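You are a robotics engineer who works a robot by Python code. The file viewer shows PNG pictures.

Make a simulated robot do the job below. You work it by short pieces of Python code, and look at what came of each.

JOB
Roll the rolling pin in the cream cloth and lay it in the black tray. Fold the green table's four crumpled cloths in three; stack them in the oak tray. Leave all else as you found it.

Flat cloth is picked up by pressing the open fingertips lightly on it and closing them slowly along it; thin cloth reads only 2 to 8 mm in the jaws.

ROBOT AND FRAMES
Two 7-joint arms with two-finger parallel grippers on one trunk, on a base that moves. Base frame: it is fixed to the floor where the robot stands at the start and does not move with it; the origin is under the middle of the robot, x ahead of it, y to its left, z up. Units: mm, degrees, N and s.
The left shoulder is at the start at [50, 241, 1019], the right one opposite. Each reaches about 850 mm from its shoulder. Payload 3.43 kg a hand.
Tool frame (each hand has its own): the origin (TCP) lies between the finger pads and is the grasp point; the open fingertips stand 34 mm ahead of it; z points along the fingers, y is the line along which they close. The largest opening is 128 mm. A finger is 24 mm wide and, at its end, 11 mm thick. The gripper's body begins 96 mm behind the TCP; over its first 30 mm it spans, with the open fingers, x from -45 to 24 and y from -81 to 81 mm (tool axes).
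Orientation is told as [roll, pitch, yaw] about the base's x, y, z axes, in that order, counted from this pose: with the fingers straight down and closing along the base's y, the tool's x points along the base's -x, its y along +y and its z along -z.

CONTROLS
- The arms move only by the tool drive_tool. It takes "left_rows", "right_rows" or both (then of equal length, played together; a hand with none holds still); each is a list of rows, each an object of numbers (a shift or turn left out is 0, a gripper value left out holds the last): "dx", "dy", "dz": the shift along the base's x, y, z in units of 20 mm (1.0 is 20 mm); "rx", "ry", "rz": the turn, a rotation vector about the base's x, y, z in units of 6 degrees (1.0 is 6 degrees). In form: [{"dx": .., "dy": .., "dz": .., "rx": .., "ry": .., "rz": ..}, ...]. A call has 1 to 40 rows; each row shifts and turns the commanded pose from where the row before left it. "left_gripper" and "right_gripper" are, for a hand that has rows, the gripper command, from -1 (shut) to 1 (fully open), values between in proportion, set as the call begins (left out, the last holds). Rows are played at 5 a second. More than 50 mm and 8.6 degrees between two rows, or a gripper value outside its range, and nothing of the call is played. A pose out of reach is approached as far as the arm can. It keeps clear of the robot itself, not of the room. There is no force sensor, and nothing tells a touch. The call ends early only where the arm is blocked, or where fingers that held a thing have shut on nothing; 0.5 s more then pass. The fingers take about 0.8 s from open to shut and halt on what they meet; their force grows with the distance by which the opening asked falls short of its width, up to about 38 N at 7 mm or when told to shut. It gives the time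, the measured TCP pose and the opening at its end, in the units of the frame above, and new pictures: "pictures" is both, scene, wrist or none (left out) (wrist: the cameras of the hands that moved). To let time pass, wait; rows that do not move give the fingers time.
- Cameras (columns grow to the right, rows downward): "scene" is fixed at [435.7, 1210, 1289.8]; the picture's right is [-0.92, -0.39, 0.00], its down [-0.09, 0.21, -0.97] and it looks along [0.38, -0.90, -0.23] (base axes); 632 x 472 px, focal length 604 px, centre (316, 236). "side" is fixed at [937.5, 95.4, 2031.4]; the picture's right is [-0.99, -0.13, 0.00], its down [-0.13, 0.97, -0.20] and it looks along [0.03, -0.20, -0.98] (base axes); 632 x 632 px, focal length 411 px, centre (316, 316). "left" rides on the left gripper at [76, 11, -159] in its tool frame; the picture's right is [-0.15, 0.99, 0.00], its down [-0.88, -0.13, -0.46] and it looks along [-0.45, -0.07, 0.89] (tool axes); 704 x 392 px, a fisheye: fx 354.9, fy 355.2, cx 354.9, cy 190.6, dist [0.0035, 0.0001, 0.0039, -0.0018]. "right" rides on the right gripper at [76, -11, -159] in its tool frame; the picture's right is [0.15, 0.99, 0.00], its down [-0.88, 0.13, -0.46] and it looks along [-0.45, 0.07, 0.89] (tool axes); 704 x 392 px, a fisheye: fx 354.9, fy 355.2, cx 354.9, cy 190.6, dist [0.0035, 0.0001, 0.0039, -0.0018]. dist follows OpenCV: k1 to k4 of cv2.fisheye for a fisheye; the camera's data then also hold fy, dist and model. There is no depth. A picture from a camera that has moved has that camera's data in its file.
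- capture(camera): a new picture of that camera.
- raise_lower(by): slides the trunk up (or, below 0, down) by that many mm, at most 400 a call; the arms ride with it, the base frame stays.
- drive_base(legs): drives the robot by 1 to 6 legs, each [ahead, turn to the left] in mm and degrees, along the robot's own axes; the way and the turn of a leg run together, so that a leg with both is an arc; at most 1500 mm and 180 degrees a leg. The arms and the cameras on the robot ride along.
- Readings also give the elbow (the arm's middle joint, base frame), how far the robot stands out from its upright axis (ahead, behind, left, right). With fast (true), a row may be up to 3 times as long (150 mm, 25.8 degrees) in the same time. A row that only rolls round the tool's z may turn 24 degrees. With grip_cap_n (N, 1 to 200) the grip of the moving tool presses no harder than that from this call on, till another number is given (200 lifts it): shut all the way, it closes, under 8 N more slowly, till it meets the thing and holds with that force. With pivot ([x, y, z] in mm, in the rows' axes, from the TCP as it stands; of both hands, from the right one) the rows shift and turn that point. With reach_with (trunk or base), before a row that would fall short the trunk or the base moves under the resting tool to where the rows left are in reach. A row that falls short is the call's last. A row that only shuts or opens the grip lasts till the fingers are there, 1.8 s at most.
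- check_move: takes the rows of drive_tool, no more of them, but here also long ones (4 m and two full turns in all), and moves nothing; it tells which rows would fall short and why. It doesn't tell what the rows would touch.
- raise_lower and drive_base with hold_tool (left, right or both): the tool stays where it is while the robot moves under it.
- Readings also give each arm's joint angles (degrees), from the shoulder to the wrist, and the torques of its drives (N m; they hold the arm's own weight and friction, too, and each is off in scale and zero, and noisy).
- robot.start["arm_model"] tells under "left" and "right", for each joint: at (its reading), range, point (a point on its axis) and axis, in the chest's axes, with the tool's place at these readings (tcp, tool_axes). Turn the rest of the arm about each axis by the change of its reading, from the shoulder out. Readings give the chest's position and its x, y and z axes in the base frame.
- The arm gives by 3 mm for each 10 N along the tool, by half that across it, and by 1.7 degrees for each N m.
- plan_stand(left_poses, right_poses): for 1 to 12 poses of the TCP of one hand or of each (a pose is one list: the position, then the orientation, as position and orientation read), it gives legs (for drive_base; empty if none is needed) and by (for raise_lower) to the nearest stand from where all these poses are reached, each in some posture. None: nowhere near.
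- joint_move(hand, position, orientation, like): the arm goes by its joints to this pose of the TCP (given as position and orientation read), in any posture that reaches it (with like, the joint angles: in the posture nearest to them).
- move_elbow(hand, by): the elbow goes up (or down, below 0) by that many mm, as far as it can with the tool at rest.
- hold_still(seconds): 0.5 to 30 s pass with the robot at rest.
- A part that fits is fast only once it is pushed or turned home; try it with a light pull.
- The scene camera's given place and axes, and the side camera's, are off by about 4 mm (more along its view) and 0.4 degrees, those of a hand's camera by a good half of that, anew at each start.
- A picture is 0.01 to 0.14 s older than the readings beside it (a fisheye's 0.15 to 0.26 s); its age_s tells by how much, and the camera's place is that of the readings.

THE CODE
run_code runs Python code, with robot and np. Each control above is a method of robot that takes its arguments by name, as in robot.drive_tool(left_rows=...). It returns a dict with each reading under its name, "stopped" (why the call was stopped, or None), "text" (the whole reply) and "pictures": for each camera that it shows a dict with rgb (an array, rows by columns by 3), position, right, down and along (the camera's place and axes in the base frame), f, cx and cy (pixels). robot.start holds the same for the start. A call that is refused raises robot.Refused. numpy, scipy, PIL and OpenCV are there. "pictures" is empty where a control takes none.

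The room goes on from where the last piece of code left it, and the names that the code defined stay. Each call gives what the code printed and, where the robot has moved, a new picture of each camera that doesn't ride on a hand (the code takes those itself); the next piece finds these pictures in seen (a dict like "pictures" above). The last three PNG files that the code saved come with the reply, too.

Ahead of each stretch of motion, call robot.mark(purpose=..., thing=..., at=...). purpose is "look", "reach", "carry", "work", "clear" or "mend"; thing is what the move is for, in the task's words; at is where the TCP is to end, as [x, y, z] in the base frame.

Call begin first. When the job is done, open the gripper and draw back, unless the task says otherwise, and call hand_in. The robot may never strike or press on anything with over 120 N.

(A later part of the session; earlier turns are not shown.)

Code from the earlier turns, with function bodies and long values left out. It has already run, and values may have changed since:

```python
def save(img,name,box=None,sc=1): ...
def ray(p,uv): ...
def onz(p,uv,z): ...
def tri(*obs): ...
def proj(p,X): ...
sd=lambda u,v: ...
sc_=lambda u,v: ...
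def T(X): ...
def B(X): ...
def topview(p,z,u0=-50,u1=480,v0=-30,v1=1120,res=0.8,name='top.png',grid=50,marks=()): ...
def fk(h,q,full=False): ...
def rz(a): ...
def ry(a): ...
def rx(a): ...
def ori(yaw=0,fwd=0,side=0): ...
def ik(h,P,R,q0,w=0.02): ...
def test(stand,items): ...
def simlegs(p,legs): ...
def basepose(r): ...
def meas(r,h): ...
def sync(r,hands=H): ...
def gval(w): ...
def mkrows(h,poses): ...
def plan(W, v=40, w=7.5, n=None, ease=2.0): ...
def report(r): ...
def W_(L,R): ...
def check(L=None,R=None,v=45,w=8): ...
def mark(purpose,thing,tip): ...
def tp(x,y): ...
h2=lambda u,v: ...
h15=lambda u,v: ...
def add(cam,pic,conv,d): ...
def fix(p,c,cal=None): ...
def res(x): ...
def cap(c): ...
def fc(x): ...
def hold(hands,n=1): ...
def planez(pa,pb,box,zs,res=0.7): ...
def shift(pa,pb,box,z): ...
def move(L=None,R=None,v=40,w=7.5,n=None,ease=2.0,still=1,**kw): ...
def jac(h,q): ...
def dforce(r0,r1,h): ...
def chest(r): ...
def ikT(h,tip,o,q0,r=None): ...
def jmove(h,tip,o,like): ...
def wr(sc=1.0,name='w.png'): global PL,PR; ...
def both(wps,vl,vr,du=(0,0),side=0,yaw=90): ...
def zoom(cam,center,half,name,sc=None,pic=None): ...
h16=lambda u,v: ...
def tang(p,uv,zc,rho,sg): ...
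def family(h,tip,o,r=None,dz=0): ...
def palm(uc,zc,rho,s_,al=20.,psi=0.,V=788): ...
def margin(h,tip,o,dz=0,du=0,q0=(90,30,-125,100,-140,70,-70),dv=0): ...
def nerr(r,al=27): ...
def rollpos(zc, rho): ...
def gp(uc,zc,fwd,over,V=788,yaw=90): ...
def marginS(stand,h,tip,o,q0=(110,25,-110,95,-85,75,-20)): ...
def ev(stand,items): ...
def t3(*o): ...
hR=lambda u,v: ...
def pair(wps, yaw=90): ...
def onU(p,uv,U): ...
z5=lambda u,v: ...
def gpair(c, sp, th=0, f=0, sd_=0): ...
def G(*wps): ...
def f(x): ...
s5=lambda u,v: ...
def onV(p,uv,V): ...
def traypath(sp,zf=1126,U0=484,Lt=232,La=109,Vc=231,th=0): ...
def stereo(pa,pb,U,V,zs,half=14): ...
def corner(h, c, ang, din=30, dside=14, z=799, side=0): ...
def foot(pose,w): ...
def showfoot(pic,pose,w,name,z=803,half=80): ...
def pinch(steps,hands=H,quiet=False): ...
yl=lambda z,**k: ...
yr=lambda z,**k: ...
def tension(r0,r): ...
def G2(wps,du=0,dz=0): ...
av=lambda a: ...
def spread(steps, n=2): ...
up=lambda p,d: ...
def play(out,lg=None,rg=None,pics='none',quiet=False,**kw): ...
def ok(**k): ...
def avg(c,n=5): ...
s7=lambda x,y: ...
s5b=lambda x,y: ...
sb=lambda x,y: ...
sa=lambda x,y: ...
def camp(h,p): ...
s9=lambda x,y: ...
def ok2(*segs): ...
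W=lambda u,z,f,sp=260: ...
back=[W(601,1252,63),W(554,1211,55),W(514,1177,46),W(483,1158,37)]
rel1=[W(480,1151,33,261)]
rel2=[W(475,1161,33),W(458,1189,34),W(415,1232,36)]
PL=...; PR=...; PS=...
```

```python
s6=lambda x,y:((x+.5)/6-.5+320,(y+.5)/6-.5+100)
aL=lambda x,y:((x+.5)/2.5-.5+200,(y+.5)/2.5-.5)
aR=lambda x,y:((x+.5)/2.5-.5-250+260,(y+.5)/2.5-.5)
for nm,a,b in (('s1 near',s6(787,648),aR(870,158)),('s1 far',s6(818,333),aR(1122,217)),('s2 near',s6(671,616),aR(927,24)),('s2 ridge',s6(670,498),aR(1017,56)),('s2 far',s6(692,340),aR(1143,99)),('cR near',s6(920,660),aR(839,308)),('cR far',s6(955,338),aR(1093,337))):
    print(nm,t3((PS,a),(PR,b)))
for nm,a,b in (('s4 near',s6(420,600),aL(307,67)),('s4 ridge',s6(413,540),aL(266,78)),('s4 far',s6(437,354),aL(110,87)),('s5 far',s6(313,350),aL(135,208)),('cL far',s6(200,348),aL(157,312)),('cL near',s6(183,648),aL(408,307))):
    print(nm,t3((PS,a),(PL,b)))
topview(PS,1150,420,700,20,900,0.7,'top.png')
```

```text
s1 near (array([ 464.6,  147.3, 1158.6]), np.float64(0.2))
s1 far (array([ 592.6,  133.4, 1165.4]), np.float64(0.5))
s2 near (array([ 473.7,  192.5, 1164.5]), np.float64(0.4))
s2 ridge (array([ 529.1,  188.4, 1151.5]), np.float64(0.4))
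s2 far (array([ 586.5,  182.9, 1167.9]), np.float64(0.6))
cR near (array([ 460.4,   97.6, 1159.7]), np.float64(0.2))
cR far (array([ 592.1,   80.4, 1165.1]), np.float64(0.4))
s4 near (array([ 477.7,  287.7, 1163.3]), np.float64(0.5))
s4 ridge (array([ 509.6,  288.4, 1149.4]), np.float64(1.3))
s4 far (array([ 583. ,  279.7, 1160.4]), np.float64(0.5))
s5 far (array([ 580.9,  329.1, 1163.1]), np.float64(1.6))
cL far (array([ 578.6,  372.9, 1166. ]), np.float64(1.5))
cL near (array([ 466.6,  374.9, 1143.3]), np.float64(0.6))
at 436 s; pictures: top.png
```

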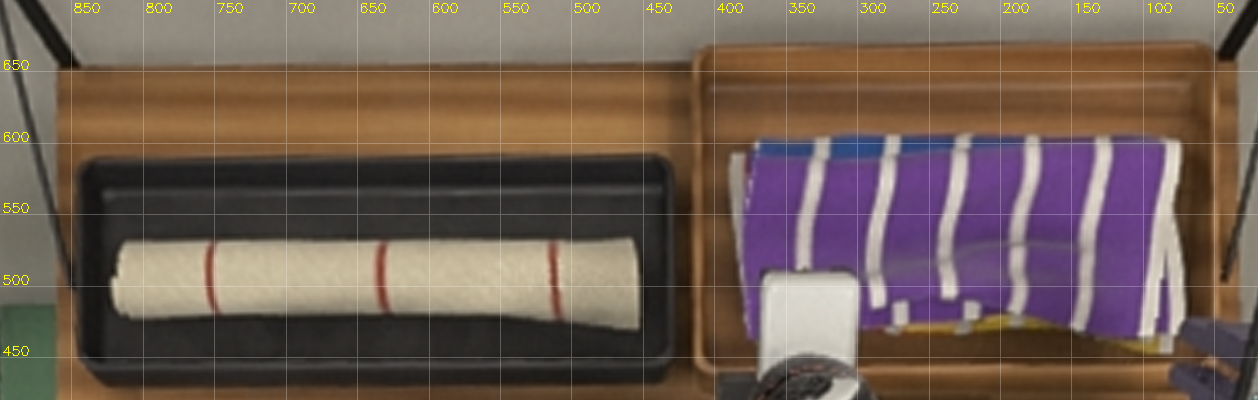

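```python
g=G(((280,240,1210),290,0,26))
if ok2(dict(**g,v=32)):
    mark('clear','hands clear of the stack',g['L'][-1][0])
    r=move(**g,v=32,lg=128,rg=128)
PS=avg('side',6);SC=avg('scene',6)
st=robot.start['pictures']
save(np.vstack([st['side']['rgb'][80:420],PS['rgb'][80:420]]),'a.png',None,1.8)
save(np.vstack([st['scene']['rgb'][90:390],SC['rgb'][90:390]]),'b.png',None,1.8)
save(PS['rgb'],'c.png',(130,115,510,240),3.3)
```

```text
6 every row is in reach
left tip [ 280.1  385.8 1209.5] err [ 0.1  0.8 -0.5] aerr 0.4 w 127.5 q [130.  35. -96. 105. -80.  92. -14.]
right tip [ 279.6   94.6 1209.6] err [-0.4 -0.4 -0.4] aerr 0.2 w 127.8 q [ 132.   36. -104.   98.  -76.   82.  -37.]
{'time': 437.8, "left joints allow a turn about the tool's z of": [150.0, -190.0], "right joints allow a turn about the tool's z of": [220.0, -130.0]} chest z 1227.6
at 438 s; pictures: scene, side, a.png, b.png, c.png
```

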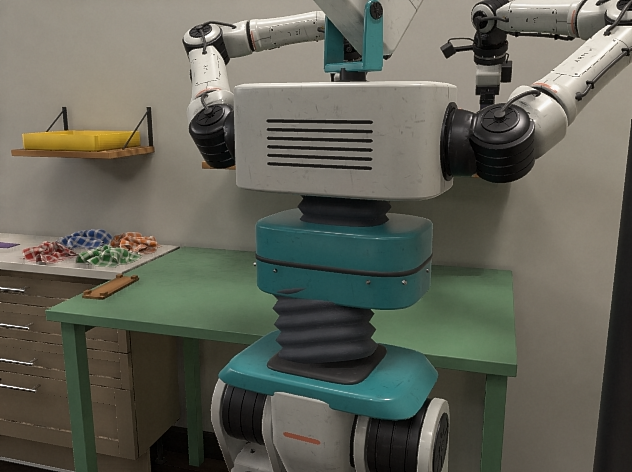

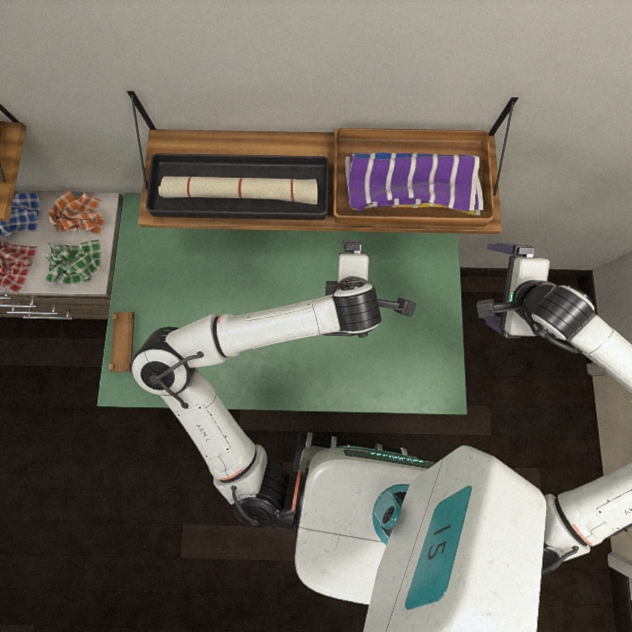

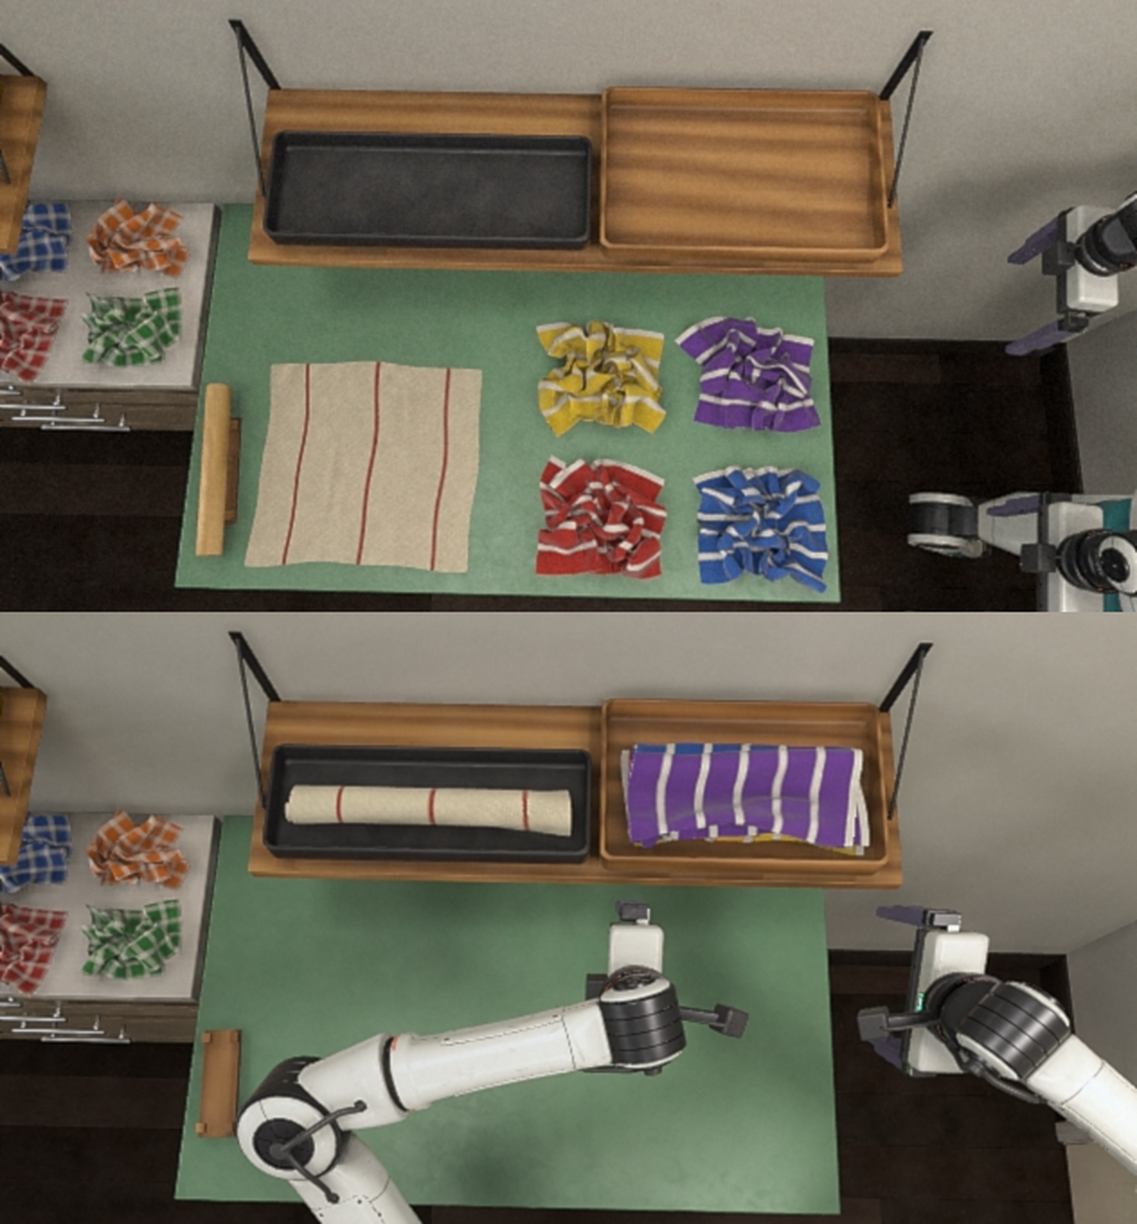

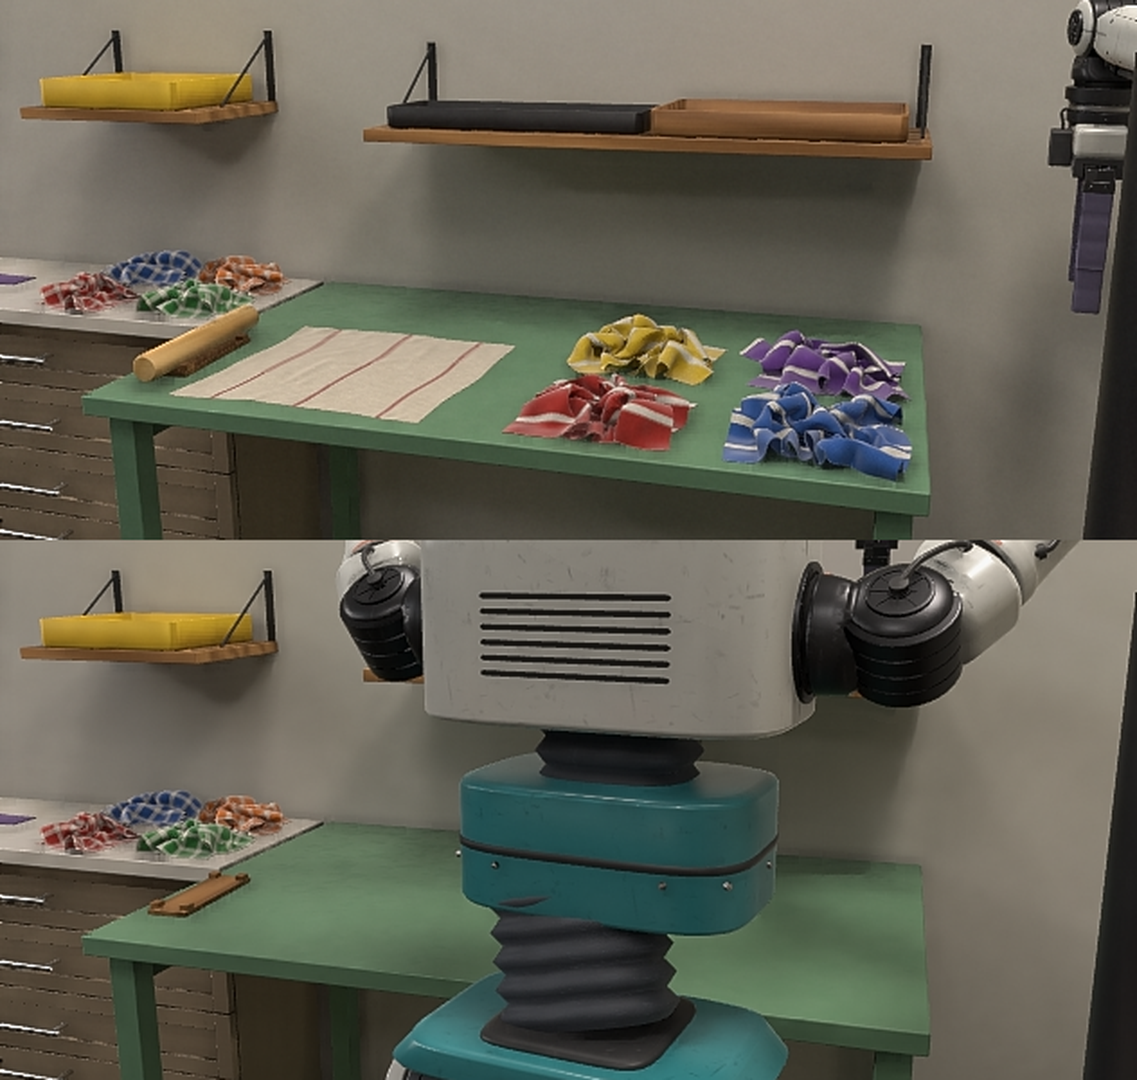

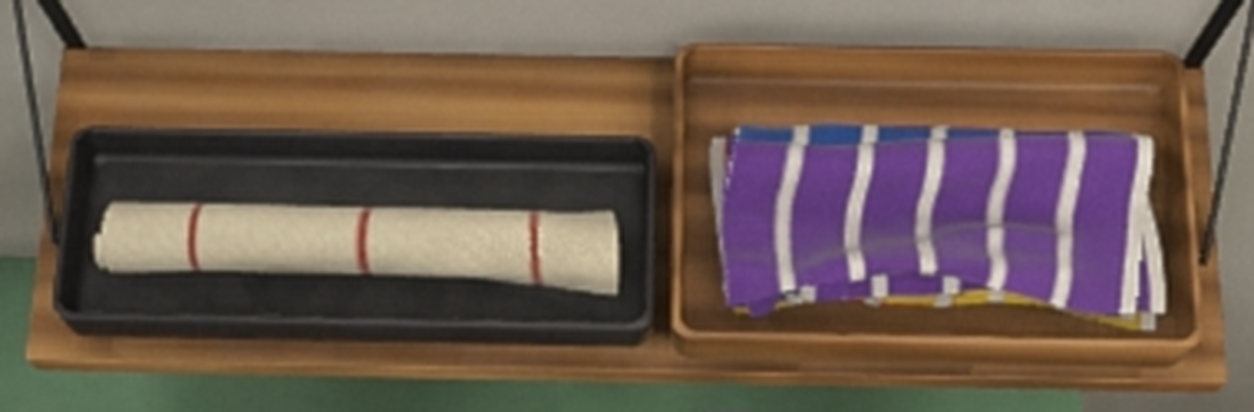

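Request:
hand_in()

```text
Handed in.
```

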